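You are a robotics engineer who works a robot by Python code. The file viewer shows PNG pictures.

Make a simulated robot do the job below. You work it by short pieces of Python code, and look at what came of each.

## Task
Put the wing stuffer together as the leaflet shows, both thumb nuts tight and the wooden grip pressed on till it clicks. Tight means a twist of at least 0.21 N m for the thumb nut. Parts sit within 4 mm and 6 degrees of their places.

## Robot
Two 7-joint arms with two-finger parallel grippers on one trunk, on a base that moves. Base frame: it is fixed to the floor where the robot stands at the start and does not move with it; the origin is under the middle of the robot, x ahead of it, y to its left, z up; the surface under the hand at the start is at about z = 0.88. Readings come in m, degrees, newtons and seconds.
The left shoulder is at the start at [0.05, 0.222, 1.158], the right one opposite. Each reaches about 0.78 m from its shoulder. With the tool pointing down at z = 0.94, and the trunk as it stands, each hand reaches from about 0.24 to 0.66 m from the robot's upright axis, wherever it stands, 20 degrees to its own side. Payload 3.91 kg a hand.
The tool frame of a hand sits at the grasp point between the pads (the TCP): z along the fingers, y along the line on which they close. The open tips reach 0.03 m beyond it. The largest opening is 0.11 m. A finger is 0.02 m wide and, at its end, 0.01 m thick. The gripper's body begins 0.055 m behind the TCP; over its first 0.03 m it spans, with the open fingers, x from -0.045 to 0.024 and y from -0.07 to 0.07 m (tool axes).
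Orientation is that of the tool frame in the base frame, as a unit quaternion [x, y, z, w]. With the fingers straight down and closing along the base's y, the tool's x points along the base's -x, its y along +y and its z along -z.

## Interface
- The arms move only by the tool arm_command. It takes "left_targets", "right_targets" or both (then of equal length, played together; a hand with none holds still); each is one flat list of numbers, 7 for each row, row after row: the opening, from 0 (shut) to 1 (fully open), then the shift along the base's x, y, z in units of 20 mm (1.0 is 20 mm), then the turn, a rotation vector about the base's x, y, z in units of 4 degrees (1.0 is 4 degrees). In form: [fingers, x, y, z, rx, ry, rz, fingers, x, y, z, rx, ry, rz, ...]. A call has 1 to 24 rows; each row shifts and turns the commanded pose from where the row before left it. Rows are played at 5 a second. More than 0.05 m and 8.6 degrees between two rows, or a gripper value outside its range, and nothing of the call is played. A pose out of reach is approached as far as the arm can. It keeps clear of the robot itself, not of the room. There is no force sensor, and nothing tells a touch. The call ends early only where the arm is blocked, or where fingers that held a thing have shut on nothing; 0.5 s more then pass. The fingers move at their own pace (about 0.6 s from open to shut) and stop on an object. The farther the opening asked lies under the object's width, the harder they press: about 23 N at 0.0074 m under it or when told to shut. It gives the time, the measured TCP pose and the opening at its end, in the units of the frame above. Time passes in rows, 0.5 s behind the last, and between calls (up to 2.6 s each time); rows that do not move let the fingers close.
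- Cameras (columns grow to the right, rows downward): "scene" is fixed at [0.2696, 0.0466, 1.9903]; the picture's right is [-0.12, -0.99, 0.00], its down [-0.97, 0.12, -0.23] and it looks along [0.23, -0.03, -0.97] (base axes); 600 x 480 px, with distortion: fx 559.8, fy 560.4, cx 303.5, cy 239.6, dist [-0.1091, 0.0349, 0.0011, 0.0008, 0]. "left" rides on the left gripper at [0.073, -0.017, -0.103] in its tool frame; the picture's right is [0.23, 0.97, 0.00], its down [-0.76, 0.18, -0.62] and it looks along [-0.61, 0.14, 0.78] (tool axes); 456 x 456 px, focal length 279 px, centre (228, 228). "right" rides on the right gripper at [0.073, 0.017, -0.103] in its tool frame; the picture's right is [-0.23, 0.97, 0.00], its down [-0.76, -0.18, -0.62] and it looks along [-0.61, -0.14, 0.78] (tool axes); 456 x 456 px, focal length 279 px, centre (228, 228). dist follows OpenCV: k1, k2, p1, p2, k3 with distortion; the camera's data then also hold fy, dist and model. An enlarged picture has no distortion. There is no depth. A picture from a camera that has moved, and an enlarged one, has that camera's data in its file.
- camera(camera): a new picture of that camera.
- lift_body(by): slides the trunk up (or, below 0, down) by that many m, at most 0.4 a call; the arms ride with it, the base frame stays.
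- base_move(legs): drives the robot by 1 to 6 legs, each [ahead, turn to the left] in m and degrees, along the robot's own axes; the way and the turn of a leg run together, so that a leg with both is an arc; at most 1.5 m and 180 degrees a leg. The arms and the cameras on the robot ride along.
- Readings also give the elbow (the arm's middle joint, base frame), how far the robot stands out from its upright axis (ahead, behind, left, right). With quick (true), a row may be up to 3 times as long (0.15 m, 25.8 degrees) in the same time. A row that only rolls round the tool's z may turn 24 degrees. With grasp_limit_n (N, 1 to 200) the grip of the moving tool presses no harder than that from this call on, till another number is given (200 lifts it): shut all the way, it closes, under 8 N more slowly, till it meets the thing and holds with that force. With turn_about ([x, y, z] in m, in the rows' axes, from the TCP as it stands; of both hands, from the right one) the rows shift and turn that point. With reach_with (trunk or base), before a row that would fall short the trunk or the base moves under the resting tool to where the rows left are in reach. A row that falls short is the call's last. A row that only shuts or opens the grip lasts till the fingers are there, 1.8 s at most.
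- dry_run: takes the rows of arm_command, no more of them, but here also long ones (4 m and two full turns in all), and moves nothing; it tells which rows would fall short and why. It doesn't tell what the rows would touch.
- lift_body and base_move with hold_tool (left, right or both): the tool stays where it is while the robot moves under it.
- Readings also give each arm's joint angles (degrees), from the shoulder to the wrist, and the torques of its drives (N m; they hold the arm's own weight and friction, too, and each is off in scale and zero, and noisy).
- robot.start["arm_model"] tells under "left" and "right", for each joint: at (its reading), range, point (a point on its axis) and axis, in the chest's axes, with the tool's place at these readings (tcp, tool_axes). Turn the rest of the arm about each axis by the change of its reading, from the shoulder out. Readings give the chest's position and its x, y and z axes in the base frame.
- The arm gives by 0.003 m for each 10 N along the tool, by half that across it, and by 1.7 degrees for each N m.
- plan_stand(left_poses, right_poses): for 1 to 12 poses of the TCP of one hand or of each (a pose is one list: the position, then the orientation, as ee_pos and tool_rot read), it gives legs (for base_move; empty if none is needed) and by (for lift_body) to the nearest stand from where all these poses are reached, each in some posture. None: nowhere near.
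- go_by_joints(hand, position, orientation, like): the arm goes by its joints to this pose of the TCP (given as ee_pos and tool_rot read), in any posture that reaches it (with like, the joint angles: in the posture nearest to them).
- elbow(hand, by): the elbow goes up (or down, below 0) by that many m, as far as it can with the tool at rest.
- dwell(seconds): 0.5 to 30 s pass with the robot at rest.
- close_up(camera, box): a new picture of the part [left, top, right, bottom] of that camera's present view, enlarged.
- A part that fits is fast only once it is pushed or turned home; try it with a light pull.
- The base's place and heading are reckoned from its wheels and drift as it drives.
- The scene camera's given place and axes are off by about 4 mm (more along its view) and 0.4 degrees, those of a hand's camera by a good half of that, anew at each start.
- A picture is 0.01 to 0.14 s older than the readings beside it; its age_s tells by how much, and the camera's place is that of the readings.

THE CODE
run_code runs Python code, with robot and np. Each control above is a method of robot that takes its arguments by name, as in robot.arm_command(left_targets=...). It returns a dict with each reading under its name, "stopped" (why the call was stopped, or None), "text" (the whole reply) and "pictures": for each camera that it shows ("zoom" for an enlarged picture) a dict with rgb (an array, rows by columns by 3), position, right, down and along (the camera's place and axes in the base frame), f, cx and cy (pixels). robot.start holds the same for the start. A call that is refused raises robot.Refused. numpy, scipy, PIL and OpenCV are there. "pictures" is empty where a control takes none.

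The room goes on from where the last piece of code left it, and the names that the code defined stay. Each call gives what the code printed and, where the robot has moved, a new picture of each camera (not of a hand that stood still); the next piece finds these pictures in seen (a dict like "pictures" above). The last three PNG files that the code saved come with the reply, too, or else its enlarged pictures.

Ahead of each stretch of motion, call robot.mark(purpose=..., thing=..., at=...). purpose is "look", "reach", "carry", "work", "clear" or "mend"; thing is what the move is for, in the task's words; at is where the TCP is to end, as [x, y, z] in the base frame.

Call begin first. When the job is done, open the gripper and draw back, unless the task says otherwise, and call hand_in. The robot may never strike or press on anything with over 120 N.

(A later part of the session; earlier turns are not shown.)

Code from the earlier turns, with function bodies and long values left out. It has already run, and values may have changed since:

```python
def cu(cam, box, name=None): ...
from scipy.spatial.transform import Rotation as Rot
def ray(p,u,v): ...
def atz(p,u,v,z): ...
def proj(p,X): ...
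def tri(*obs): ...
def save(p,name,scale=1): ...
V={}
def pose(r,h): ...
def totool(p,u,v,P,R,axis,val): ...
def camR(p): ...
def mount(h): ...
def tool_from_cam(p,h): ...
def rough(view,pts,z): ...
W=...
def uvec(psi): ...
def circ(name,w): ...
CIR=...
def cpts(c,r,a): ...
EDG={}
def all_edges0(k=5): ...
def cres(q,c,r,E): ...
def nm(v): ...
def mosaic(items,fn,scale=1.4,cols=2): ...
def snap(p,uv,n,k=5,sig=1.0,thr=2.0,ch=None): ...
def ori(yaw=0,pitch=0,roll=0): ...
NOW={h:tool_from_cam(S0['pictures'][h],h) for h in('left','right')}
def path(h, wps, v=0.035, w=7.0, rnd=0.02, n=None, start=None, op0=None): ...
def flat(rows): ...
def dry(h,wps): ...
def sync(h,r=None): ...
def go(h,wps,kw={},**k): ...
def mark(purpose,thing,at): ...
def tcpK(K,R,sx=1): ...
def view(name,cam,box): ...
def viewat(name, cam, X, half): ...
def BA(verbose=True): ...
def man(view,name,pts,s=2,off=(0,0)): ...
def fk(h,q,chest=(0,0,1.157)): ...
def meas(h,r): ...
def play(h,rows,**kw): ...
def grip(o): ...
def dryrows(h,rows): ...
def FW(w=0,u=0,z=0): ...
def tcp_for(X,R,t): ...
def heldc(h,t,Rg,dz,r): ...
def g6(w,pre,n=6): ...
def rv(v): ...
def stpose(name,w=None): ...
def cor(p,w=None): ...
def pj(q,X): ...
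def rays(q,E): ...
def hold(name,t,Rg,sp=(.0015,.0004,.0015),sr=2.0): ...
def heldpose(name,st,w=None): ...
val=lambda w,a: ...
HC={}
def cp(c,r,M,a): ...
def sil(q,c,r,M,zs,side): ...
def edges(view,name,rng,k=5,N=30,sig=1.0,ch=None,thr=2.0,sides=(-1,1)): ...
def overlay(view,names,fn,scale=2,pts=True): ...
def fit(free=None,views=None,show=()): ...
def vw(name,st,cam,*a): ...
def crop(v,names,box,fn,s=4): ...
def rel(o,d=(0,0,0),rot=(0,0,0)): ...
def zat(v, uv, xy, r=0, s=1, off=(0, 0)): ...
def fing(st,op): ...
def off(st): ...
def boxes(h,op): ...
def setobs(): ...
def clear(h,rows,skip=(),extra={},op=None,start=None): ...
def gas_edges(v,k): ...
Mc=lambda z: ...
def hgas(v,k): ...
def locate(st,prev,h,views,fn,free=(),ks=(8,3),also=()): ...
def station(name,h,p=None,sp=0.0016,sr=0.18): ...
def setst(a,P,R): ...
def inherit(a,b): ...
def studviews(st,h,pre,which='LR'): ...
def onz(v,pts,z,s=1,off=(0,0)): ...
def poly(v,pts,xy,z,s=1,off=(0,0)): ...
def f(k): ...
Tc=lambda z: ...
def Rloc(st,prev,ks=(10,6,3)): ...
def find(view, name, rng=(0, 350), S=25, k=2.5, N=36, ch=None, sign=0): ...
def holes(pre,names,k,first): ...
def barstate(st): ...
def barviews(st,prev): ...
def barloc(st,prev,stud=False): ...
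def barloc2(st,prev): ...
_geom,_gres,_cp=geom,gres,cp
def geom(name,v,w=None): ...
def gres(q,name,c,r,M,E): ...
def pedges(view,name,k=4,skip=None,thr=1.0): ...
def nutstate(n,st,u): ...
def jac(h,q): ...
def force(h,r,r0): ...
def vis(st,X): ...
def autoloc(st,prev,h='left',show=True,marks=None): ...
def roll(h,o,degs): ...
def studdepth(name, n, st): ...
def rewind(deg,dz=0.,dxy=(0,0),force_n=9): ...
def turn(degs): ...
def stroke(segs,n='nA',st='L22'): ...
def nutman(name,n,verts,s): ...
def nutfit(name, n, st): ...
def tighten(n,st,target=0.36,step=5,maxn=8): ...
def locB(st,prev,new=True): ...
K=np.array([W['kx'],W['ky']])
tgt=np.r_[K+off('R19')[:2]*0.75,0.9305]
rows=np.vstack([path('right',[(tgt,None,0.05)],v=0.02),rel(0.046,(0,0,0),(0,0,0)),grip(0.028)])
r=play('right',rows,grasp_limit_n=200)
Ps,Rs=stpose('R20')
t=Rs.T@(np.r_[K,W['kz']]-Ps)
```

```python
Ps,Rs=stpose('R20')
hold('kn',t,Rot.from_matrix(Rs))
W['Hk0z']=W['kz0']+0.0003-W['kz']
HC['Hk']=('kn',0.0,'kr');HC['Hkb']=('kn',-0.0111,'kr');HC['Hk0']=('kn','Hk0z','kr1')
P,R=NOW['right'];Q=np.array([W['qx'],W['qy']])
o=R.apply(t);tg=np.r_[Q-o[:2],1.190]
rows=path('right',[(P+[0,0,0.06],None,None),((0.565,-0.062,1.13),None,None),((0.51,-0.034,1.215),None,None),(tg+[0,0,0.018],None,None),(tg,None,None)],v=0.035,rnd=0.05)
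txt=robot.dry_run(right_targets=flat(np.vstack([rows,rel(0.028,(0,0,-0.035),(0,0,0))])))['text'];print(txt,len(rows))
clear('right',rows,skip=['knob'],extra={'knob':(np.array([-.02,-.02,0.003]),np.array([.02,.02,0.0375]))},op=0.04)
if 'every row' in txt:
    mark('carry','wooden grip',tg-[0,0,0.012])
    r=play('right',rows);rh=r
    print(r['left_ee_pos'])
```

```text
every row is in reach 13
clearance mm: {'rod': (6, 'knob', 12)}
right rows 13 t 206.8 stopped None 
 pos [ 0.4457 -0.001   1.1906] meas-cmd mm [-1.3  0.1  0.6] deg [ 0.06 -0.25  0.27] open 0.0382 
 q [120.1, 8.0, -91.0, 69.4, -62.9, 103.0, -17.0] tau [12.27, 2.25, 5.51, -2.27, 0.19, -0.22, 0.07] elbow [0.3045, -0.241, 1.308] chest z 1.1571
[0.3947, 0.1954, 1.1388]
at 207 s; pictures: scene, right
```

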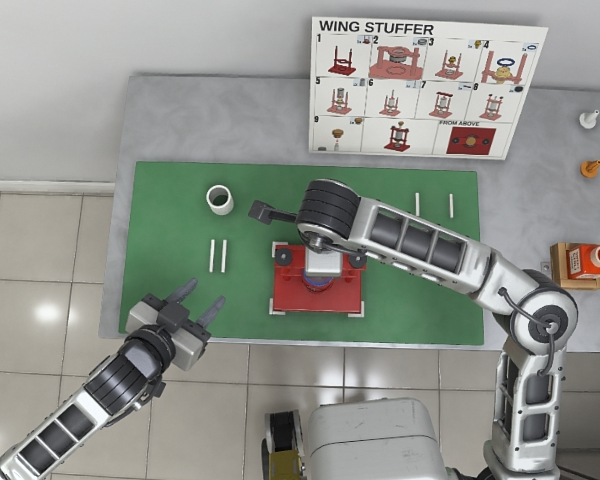

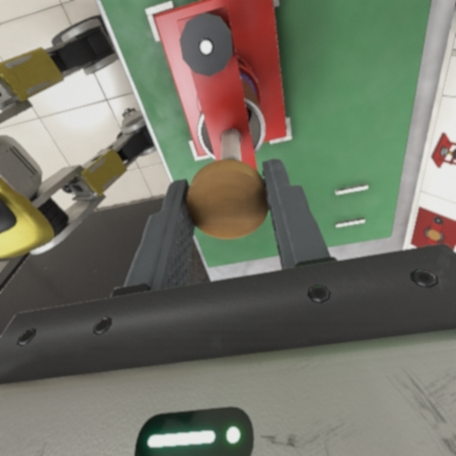

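```python
station('R21','right')
_geom0=_geom
def _geom(name,v,w=None):
    w=w or W;n=name[1:] if name[0]=='|' else name
    if n in HC and 'hst' in V[v]:
        d=HC[n];c,M=heldpose(d[0],V[v]['hst'],w);return c+M@np.r_[0,0,val(w,d[1])],val(w,d[2]),M
    return _geom0(name,v,w)
def side(name,st,z=1.15,hw=0.036):
    vw(name,'L27','left',np.r_[Q,z],hw);V[name]['hst']=st
side('s21','R21')
vw('r21k','R21','right',np.r_[Q,1.16],0.042);vw('r21t','R21','right',Tc(1.09),0.038);vw('r21L','R21','right',FW(0,0.06,1.107),0.025)
mosaic([('s21',['Q_t','Q_s','Hk','Hkb','Hk0']),('r21k',['Hk','Hkb','|Q_s'])],'a.png',2,2)
mosaic([('r21t',['T_o','U_0','|Q_s']),('r21L',['studL','NL'])],'b.png',2,2)
```

```text
at 207 s; pictures: a.png, b.png
```

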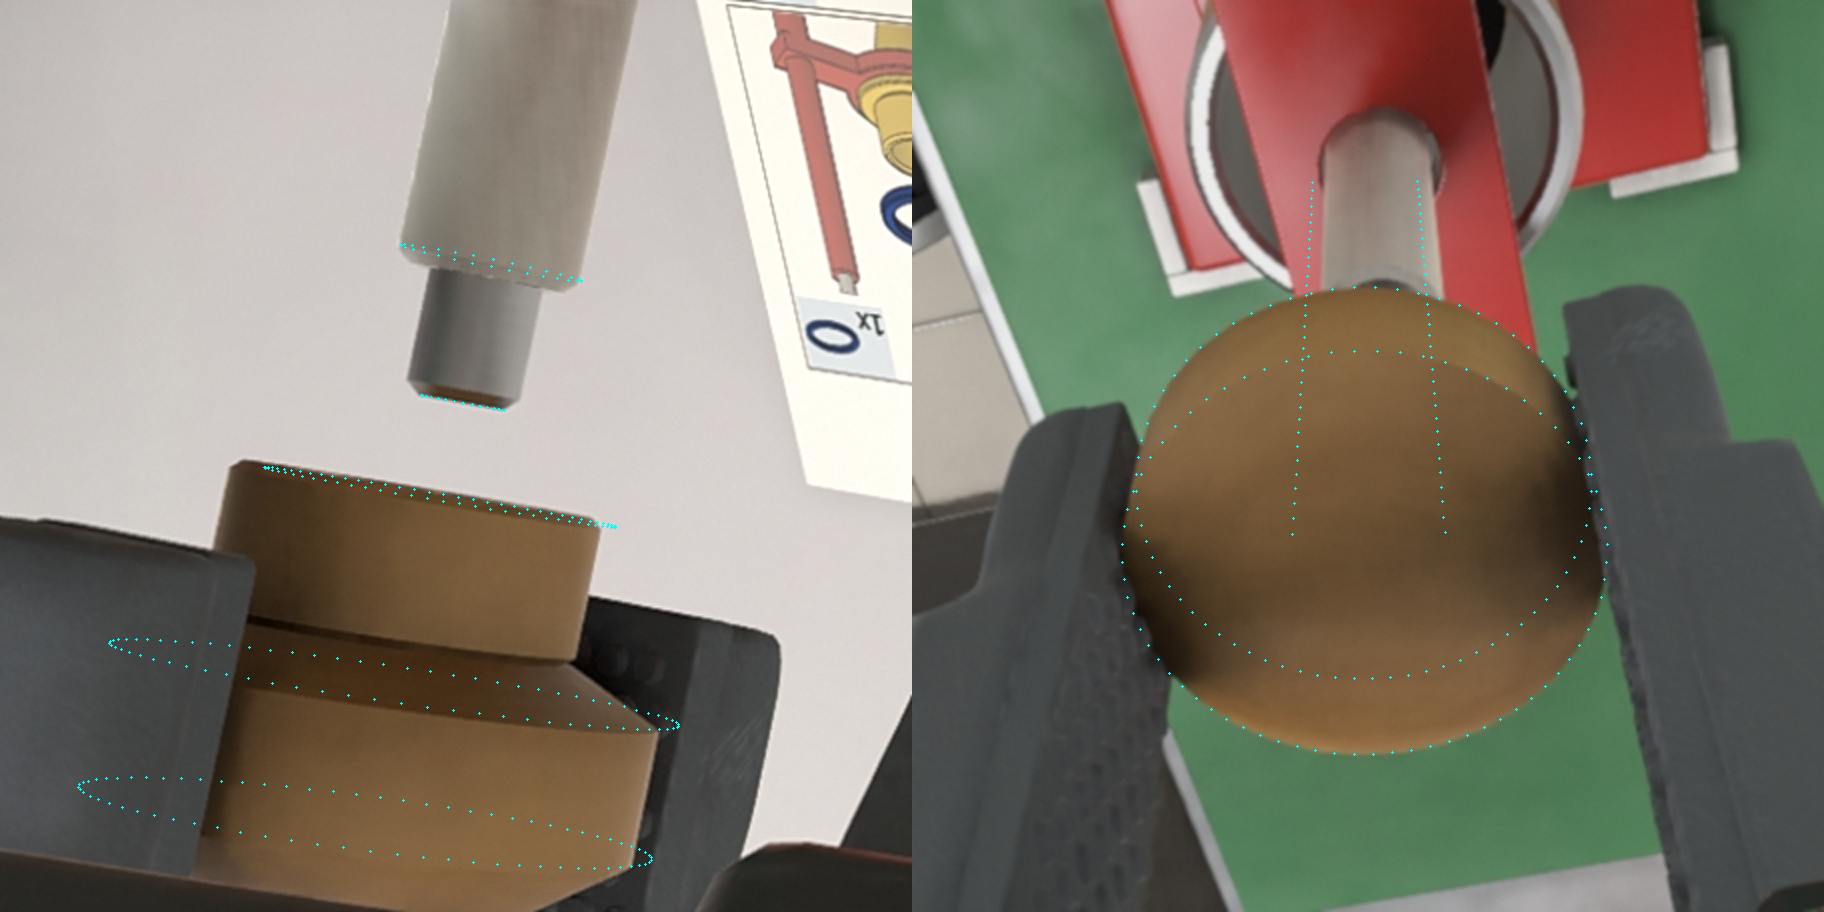

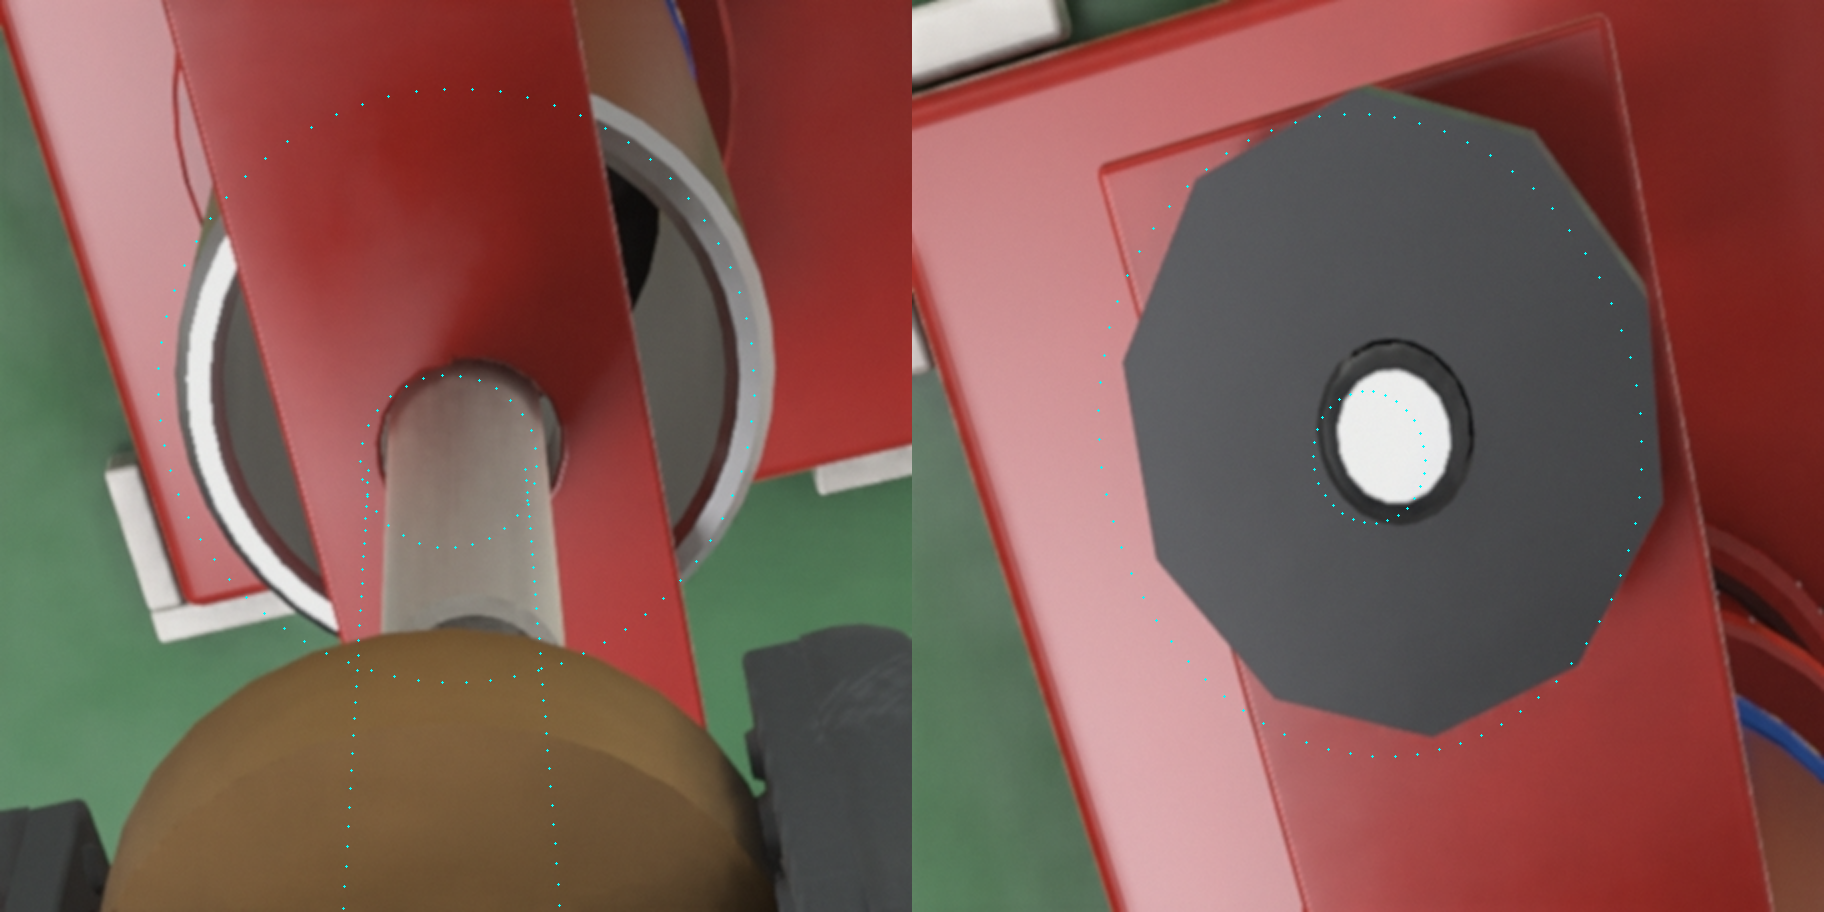

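```python
find('r21L','studL',S=20,sign=1)
fit(['st_R21_*'],['R21'],None)
W['kr2']=0.013;HC['Hks']=('kn','Hk0z','kr2')
for k in (6,3):
    edges('r21t','|Q_s',(-0.035,-0.003),k,16,thr=3);edges('r21t','T_o',[(60,130),(230,300)],k,30,thr=3);edges('r21t','U_0',(-100,100),k/2+.5,24,thr=2)
    edges('s21','|Hks',(0.0015,0.006),k+2,12,thr=3);edges('s21','|Q_s',(-0.015,-0.002),3,12,thr=3)
    edges('s21','Hk0',(-60,60),k,12,thr=5);edges('s21','Hkb',(-25,60),k,12,thr=1.5)
    edges('r21k','Hk',[(125,235)],3,30);edges('r21k','Hkb',(-55,55),3,24)
    fit(['st_R21_*','h_kn*','kr2'],['R21','s21'],('kr2',) if k==3 else None)
c,M=heldpose('kn','R21');b=c+M[:,2]*W['Hk0z'];print('bottom',b,'err mm',(b[:2]-Q)*1e3,'tilt',np.degrees(M[:2,2]),'off',off('R21')*1e3)
mosaic([('s21',['Q_t','Q_s','Hk','Hkb','Hk0','|Hks']),('r21t',['T_o','U_0','|Q_s','Q_s','Hkb'])],'a.png',2,2)
```

```text
kr2=0.0131(0.0)
h_kn [-0.7  0.1 11.3] [-0.4   0.02  0.  ] sd [0.1 0.1 0.3]
st_R21_ [-1.7  0.4 -0.5] [-0.56  0.15 -0.14] sd [0.1 0.2 0.3]
{('r21t', 'U_0'): 1.6, ('s21', '|Q_s'): 1.1, ('s21', 'Hkb'): 1.7}
bottom [ 0.4448 -0.0014  1.1525] err mm [-2.0164  0.2275] tilt [0.2299 0.754 ] off [ 2.0038 -0.7631 -0.0051]
at 207 s; pictures: a.png
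```

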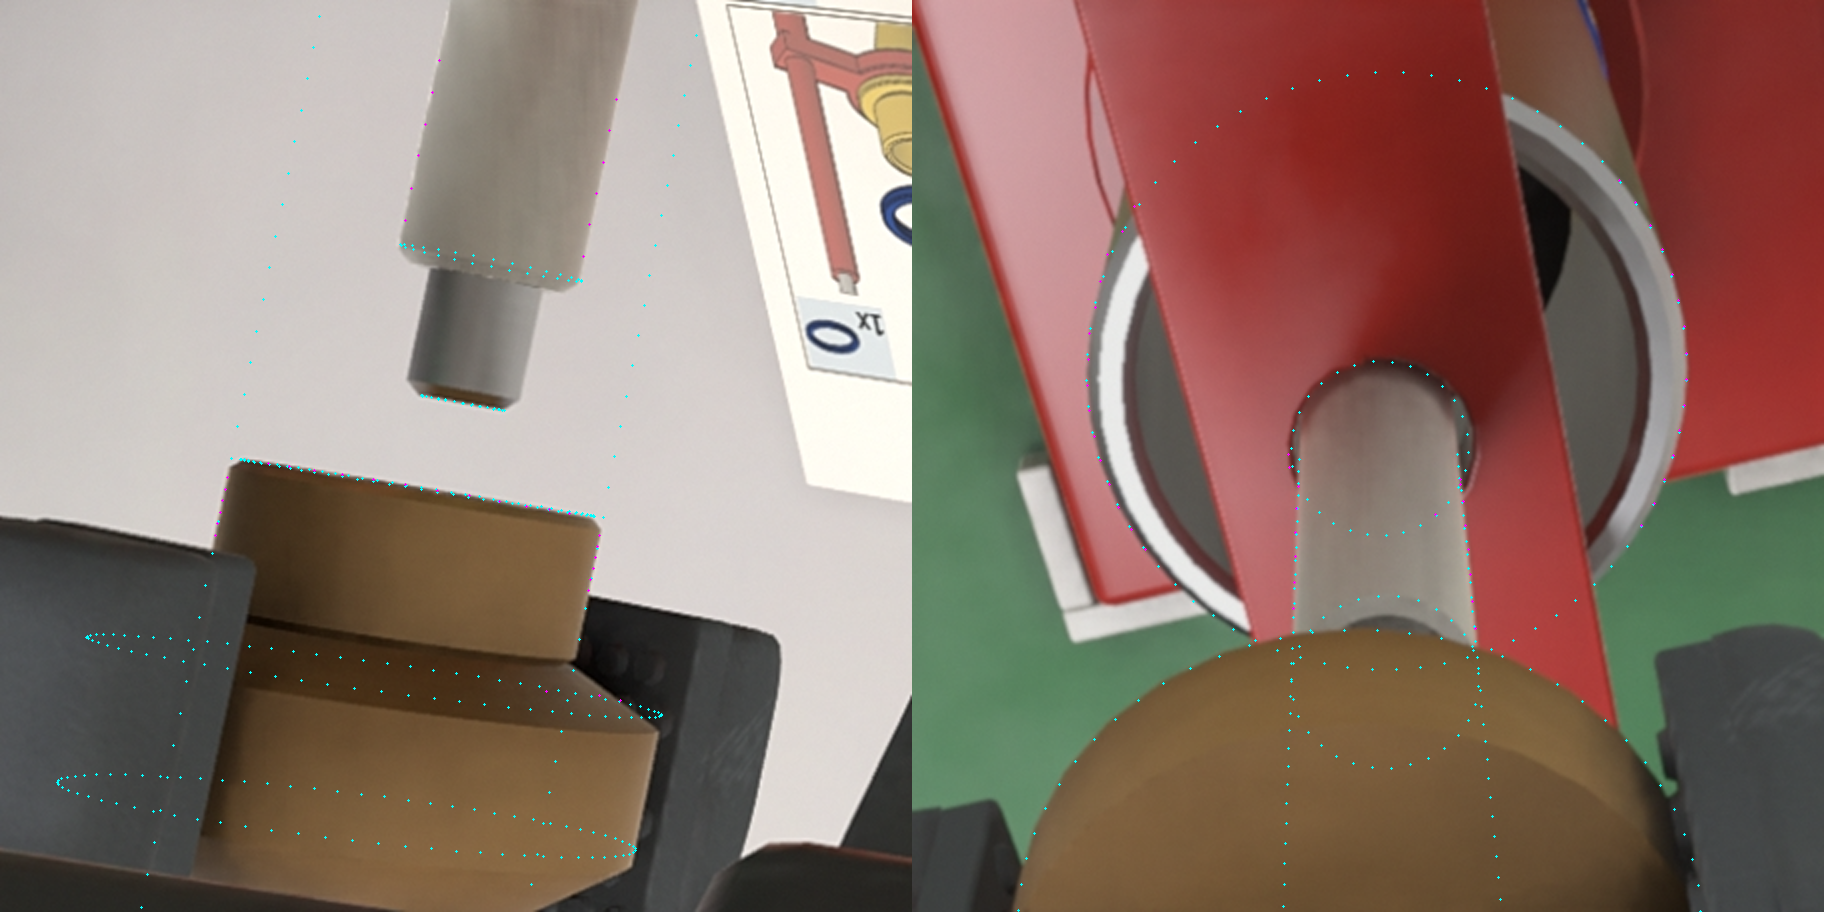

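```python
man('s21','Hkb',[(260,689),(350,702),(450,714),(550,726),(640,734)],2)
fit(['st_R21_*','h_kn*','kr2','Hk0z'],['R21','s21'],('kr2','Hk0z'))
def kerr(st):
    c,M=heldpose('kn',st);b=c+M[:,2]*W['Hk0z'];e=b[:2]-[W['qx'],W['qy']];print('bottom',b,'err mm',e*1e3,'tilt',np.degrees(M[:2,2]),'off',off(st)*1e3);return b,e,M
b,e,M=kerr('R21')
d=np.r_[-e*0.65,-0.0055]
r=play('right',[rel(0.028,d*[0.6,0.6,0.5],(0.2,0,0)),rel(0.028,d*[0.4,0.4,0.5],(0.2,0,0))]);rh=r
def kloc(st,prev,show=True):
    station(st,'right');inherit(st,prev);s='s'+st[1:];p=st.lower()
    side(s,st);vw(p+'k',st,'right',np.r_[Q,1.155],0.042);vw(p+'t',st,'right',Tc(1.09),0.038);vw(p+'L',st,'right',FW(0,0.06,1.107),0.02)
    find(p+'L','studL',S=25,sign=1);fit(['st_%s_*'%st],[st],None)
    for k in (6,3):
        edges(p+'t','|Q_s',(-0.035,-0.008),k,16,thr=3);edges(p+'t','T_o',[(60,120),(240,300)],k,30,thr=3)
        edges(s,'|Hks',(0.0015,0.006),k+2,12,thr=3);edges(s,'|Q_s',(-0.015,-0.002),3,12,thr=3)
        edges(s,'Hk0',[(-65,-38),(38,65)],k,12,thr=5)
        edges(p+'k','Hk',[(125,235)],3,30);edges(p+'k','Hkb',(-55,55),3,24)
        fit(['st_%s_*'%st],[st,s],() if k==3 else None)
    if show: mosaic([(s,['Q_t','Q_s','Hk','Hkb','Hk0','|Hks']),(p+'k',['T_o','U_0','|Q_s','Hk','Hkb'])],'a.png',2,2)
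    return kerr(st)
b,e,M=kloc('R22','R21')
```

```text
Hk0z=-0.0273(0.1) kr2=0.0131(0.0)
h_kn [-0.4  0.2 10.6] [-0.66 -0.07  0.  ] sd [0.1 0.1 0.3]
st_R21_ [-1.9  0.  -0. ] [-0.26  0.02 -0.2 ] sd [0.1 0.2 0.3]
{('r21t', 'U_0'): 1.7, ('s21', '|Q_s'): 1.1}
bottom [ 0.4448 -0.0015  1.1525] err mm [-1.9644  0.1824] tilt [0.0047 0.73  ] off [ 2.1928 -0.3958 -0.4335]
right rows 2 t 207.6 stopped None 
 pos [ 0.4472 -0.0014  1.1843] meas-cmd mm [-1.  -0.2 -0.2] deg [ 0.15 -0.33  0.23] open 0.0382 
 q [119.4, 8.5, -91.1, 70.1, -63.4, 102.0, -17.0] tau [12.07, 2.2, 5.95, -2.35, 0.23, -0.17, 0.08] elbow [0.3082, -0.2467, 1.3033] chest z 1.1571

st_R22_ [ 0.2 -0.2  1.7] [-0.21  0.04 -0.14] sd [0.1 0.2 0. ]
{('r22k', 'Hkb'): 2.3}
bottom [ 0.4475 -0.0014  1.1467] err mm [0.6556 0.266 ] tilt [-0.0111  0.3306] off [ 0.86   -0.3338 -0.097 ]
at 208 s; pictures: scene, right, a.png
```

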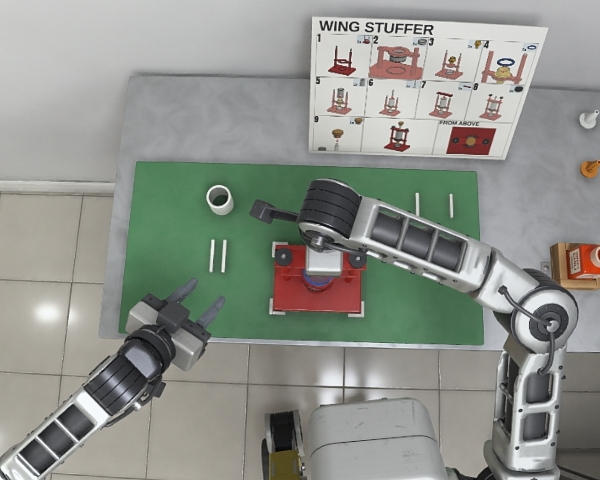

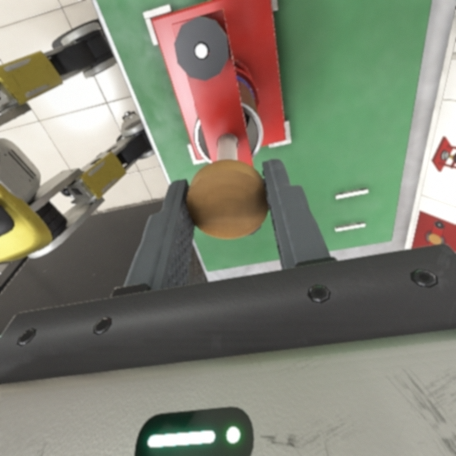

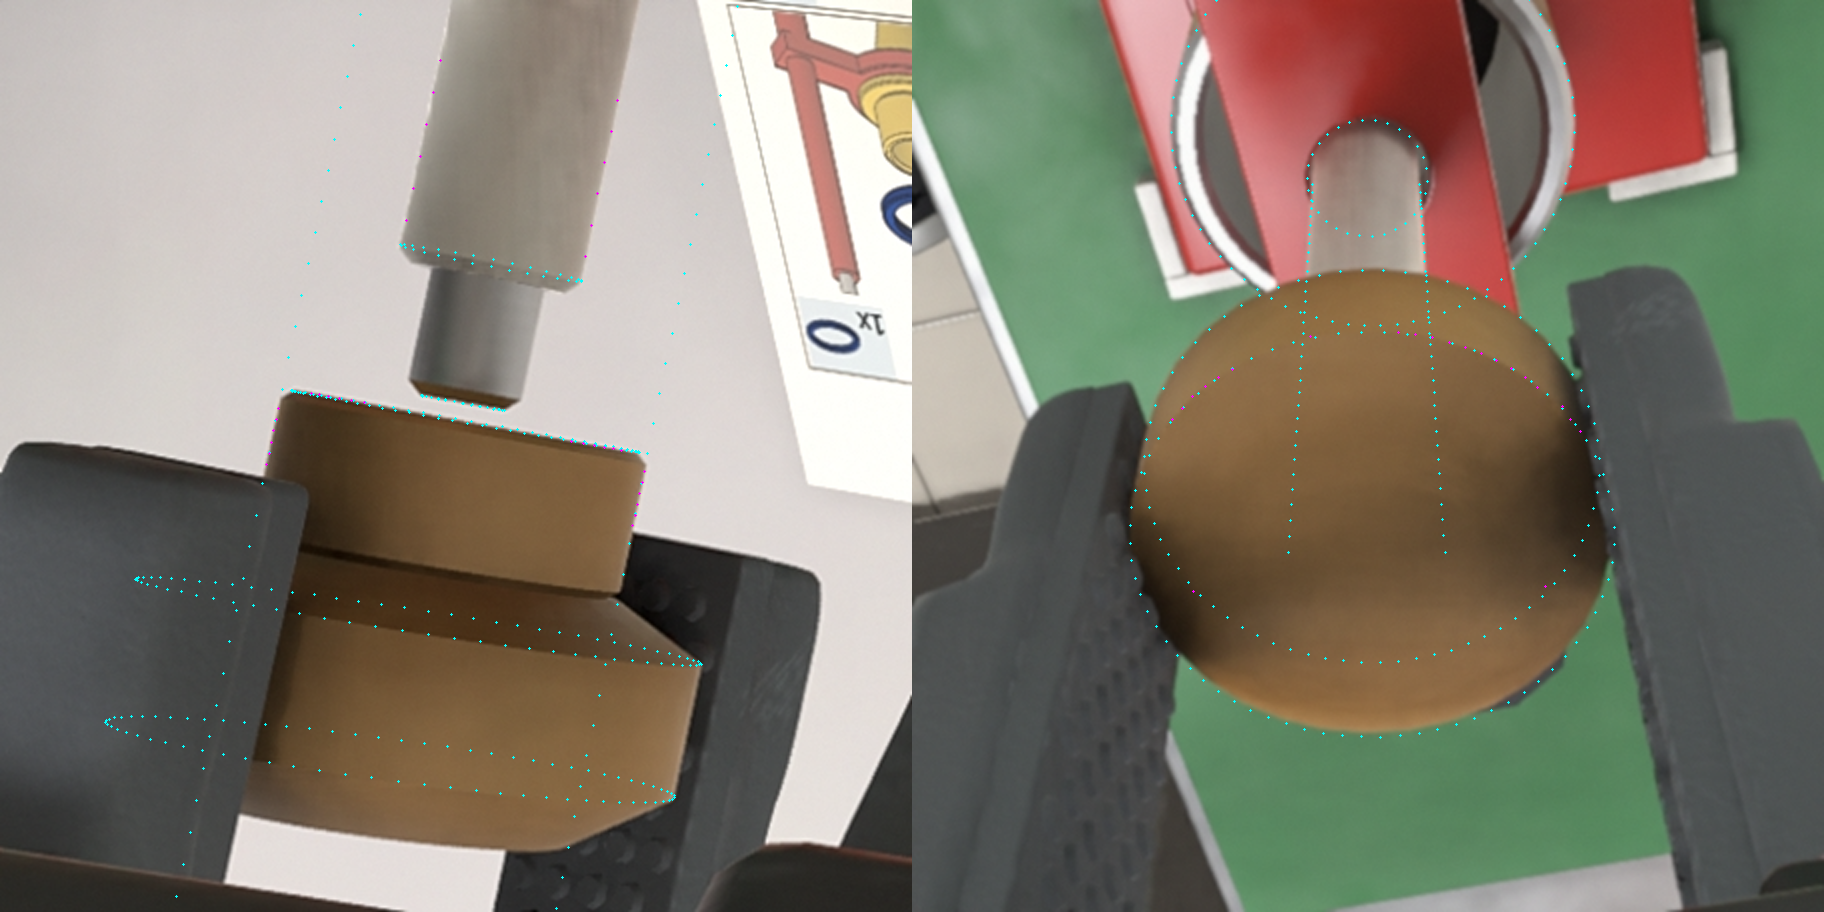

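```python
P,R=NOW['right']
mark('work','wooden grip',P+[-0.0004,0,-0.0115])
rows=[rel(0.028,(-0.0004,-0.0001,-0.002),(0,0,0))]+[rel(0.028,(0,0,-z),(0,0,0)) for z in (0.0025,0.0025,0.0025,0.002)]
r=play('right',rows);print('force',force('right',r,rh))
station('R23','right');inherit('R23','R22');side('s23','R23');vw('r23k','R23','right',np.r_[Q,1.15],0.042)
mosaic([('s23',['Q_t','Q_s','Hk','Hkb','Hk0','|Hks',fing('R23',0.0382)]),('r23k',['T_o','U_0','|Q_s','Hk','Hkb'])],'a.png',2,2)
```

```text
right rows 5 t 208.8 stopped None 
 pos [ 0.4472 -0.0022  1.1743] meas-cmd mm [-0.5 -0.9  1.3] deg [ 0.22 -0.42  0.3 ] open 0.0382 
 q [118.5, 9.3, -91.5, 72.0, -64.0, 100.7, -16.2] tau [11.03, 1.93, 5.19, -1.67, 0.18, -0.15, 0.07] elbow [0.3118, -0.2512, 1.2963] chest z 1.1571
force [0.1 0.1 3.1]
at 209 s; pictures: scene, right, a.png
```

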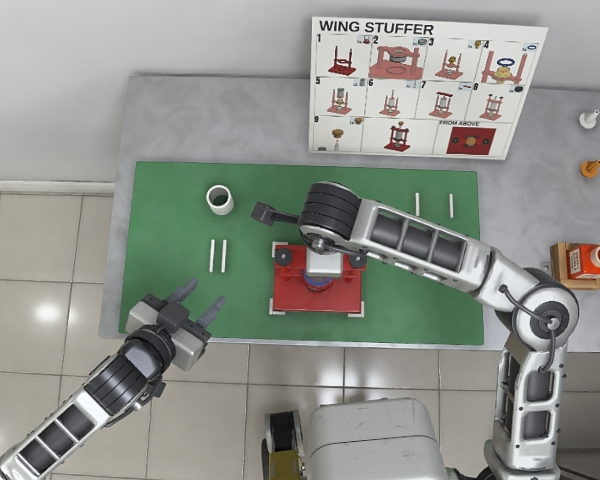

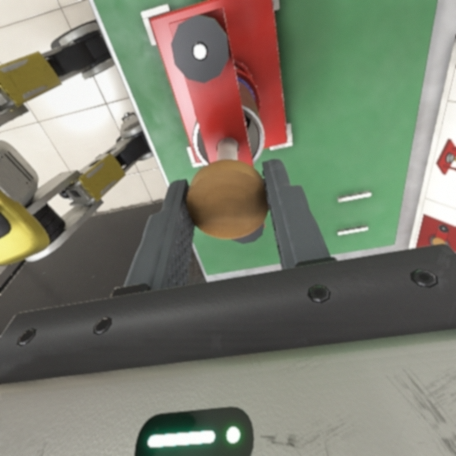

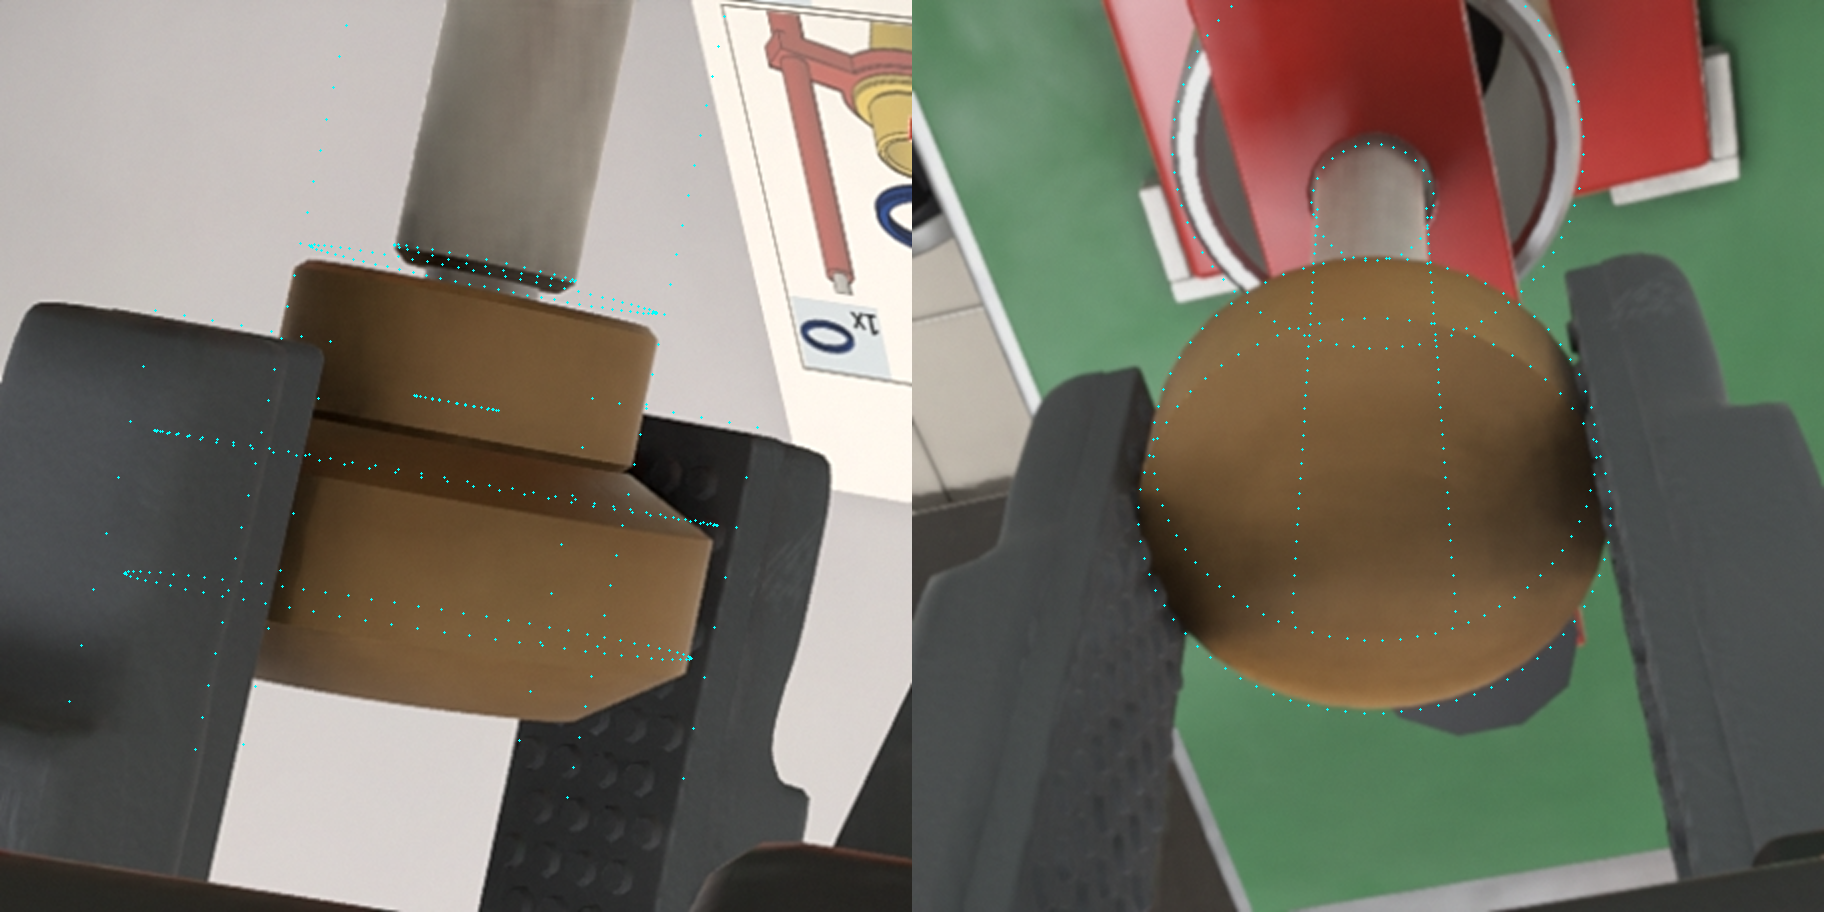

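```python
P,R=NOW['right']
mark('work','wooden grip',P+[0,0,-0.001])
rows=[rel(0.028,(0,0,-z),(0,0,0)) for z in (0.0015,0.0015,0.0015,0.0015)]
r=play('right',rows);print('force',force('right',r,rh))
station('R24','right');inherit('R24','R22');side('s24','R24');vw('r24k','R24','right',np.r_[Q,1.15],0.042)
mosaic([('s24',['Q_t','Q_s']),('r24k',['Hk','Hkb'])],'a.png',2,2)
```

```text
right rows 4 t 209.7 stopped None 
 pos [ 0.4468 -0.0016  1.1733] meas-cmd mm [-0.9 -0.3  6.3] deg [ 0.22 -0.3   0.15] open 0.0382 
 q [118.3, 9.3, -91.5, 72.1, -64.0, 100.6, -16.1] tau [6.94, 0.91, 2.89, -0.42, 0.45, -0.09, 0.1] elbow [0.3109, -0.252, 1.2979] chest z 1.1572
force [ 1.2 -0.1 12.8]
at 210 s; pictures: scene, a.png
```

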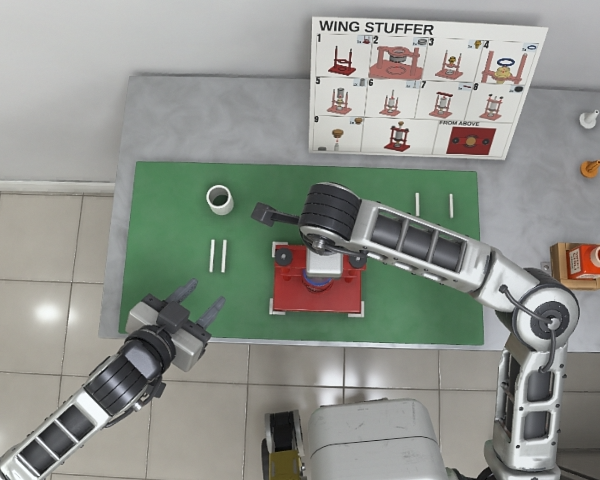

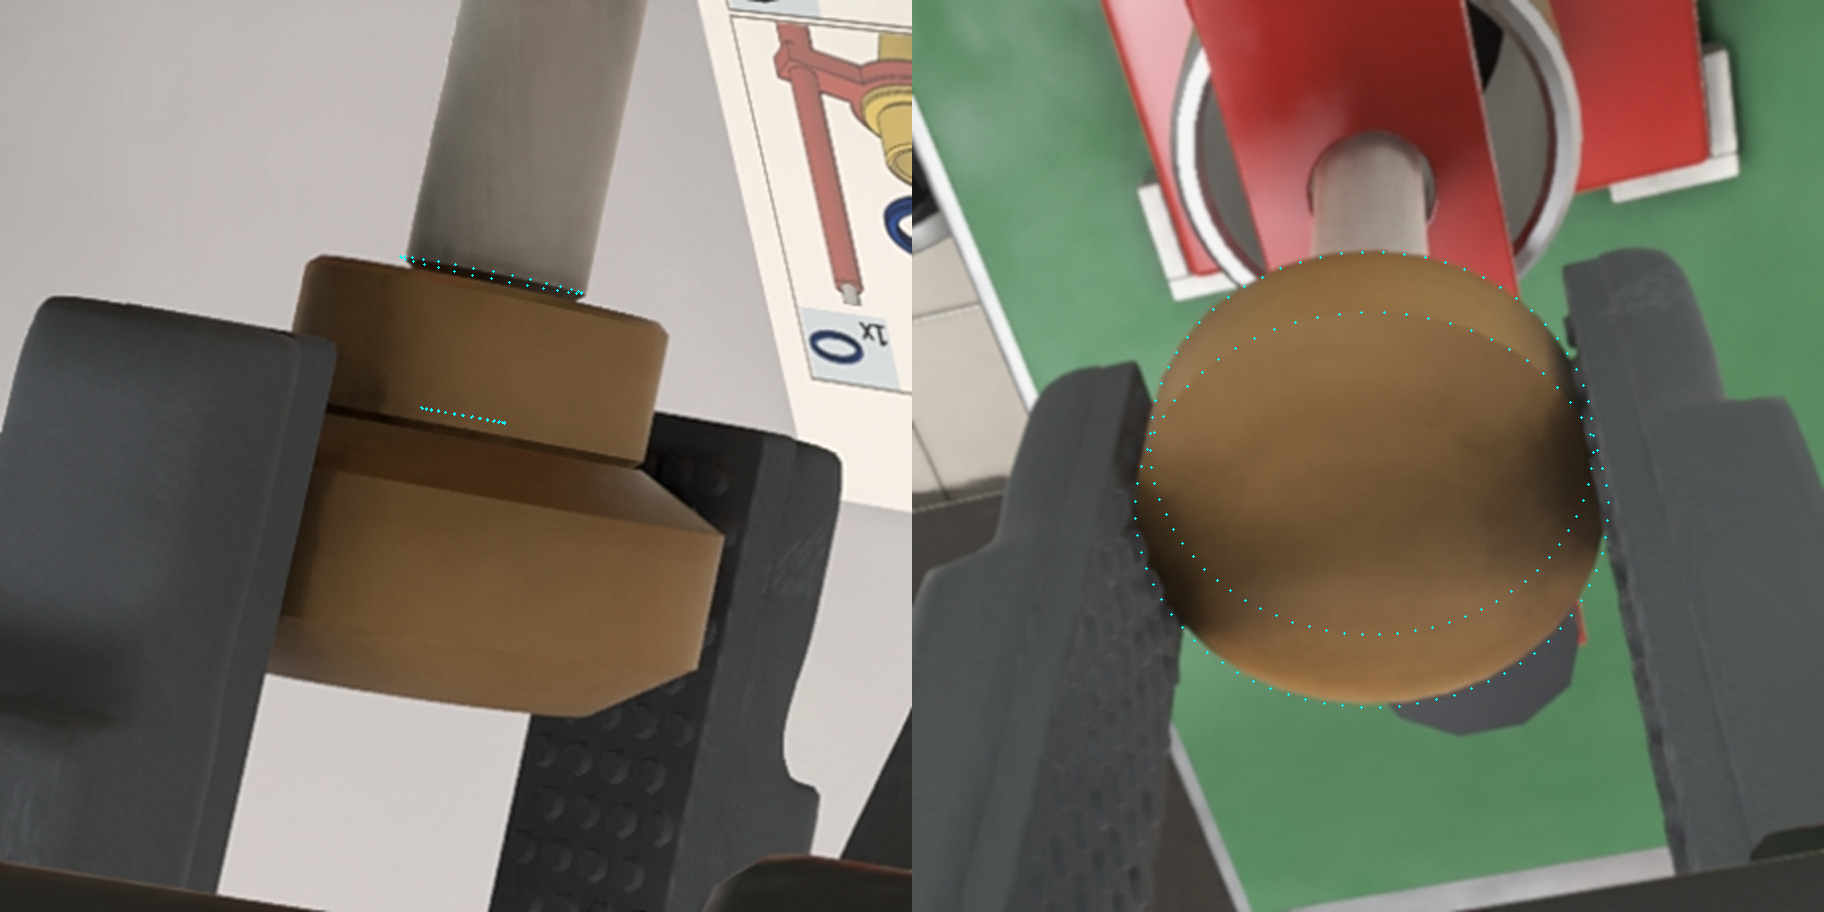

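```python
rows=[rel(0.028,(0,0,-z),(0,0,0)) for z in (0.0015,0.0015,0.0015)]
r=play('right',rows);print('force',force('right',r,rh))
station('R25','right');side('s25','R25');vw('r25k','R25','right',np.r_[Q,1.15],0.042)
mosaic([('s25',['Q_t','Q_s']),('r25k',['Hk','Hkb'])],'a.png',2,2)
```

```text
right rows 3 t 210.4 stopped None 
 pos [ 0.4473 -0.0015  1.1723] meas-cmd mm [-0.5 -0.2  9.8] deg [ 0.57 -0.37  0.14] open 0.0382 
 q [118.2, 9.4, -91.4, 72.2, -64.1, 100.4, -16.0] tau [4.11, -0.42, 1.05, 0.54, 0.51, -0.04, 0.05] elbow [0.3109, -0.252, 1.2979] chest z 1.158
force [ 1.7 -0.4 20.1]
at 210 s; pictures: scene, a.png
```

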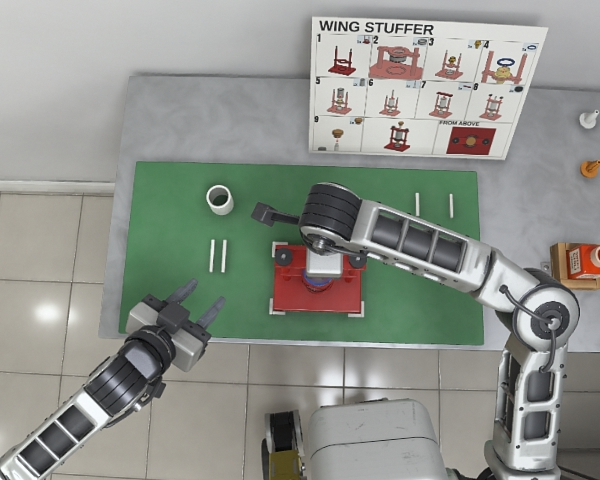

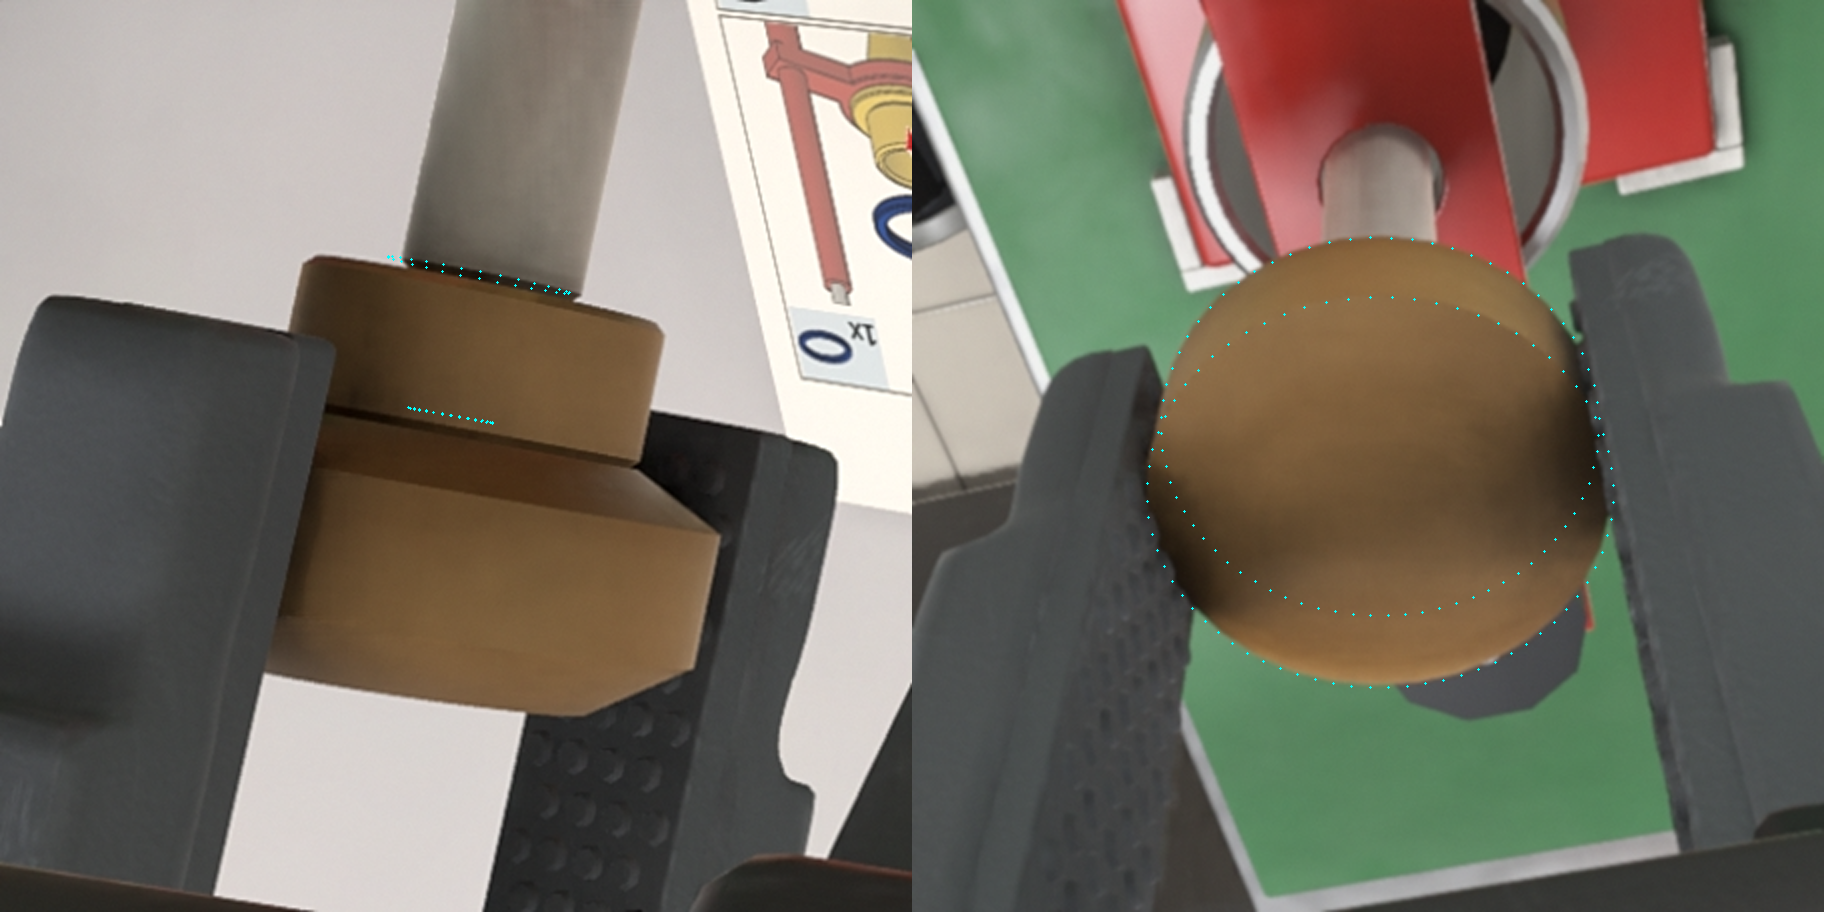

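```python
P,R=NOW['right']
mark('work','wooden grip',P+[0,0,0.0155])
rows=[rel(0.028,(0,0,z),(0,0,0)) for z in (0.004,0.004,0.003,0.0025,0.002)]
r=play('right',rows);print('force',force('right',r,rh))
station('R26','right');side('s26','R26');vw('r26k','R26','right',np.r_[Q,1.15],0.042)
mosaic([('s26',['Q_t','Q_s']),('r26k',['Hk','Hkb'])],'a.png',2,2)
```

```text
right rows 5 t 211.7 stopped None 
 pos [ 0.4469 -0.0012  1.1781] meas-cmd mm [-0.8  0.1  0.1] deg [0.22 0.06 0.24] open 0.0382 
 q [118.7, 8.9, -91.1, 70.9, -63.7, 101.6, -16.6] tau [13.06, 1.42, 5.79, -2.69, 0.29, 0.0, 0.03] elbow [0.3096, -0.247, 1.3017] chest z 1.1578
force [ 0.5  0.5 -0.9]
at 212 s; pictures: scene, right, a.png
```

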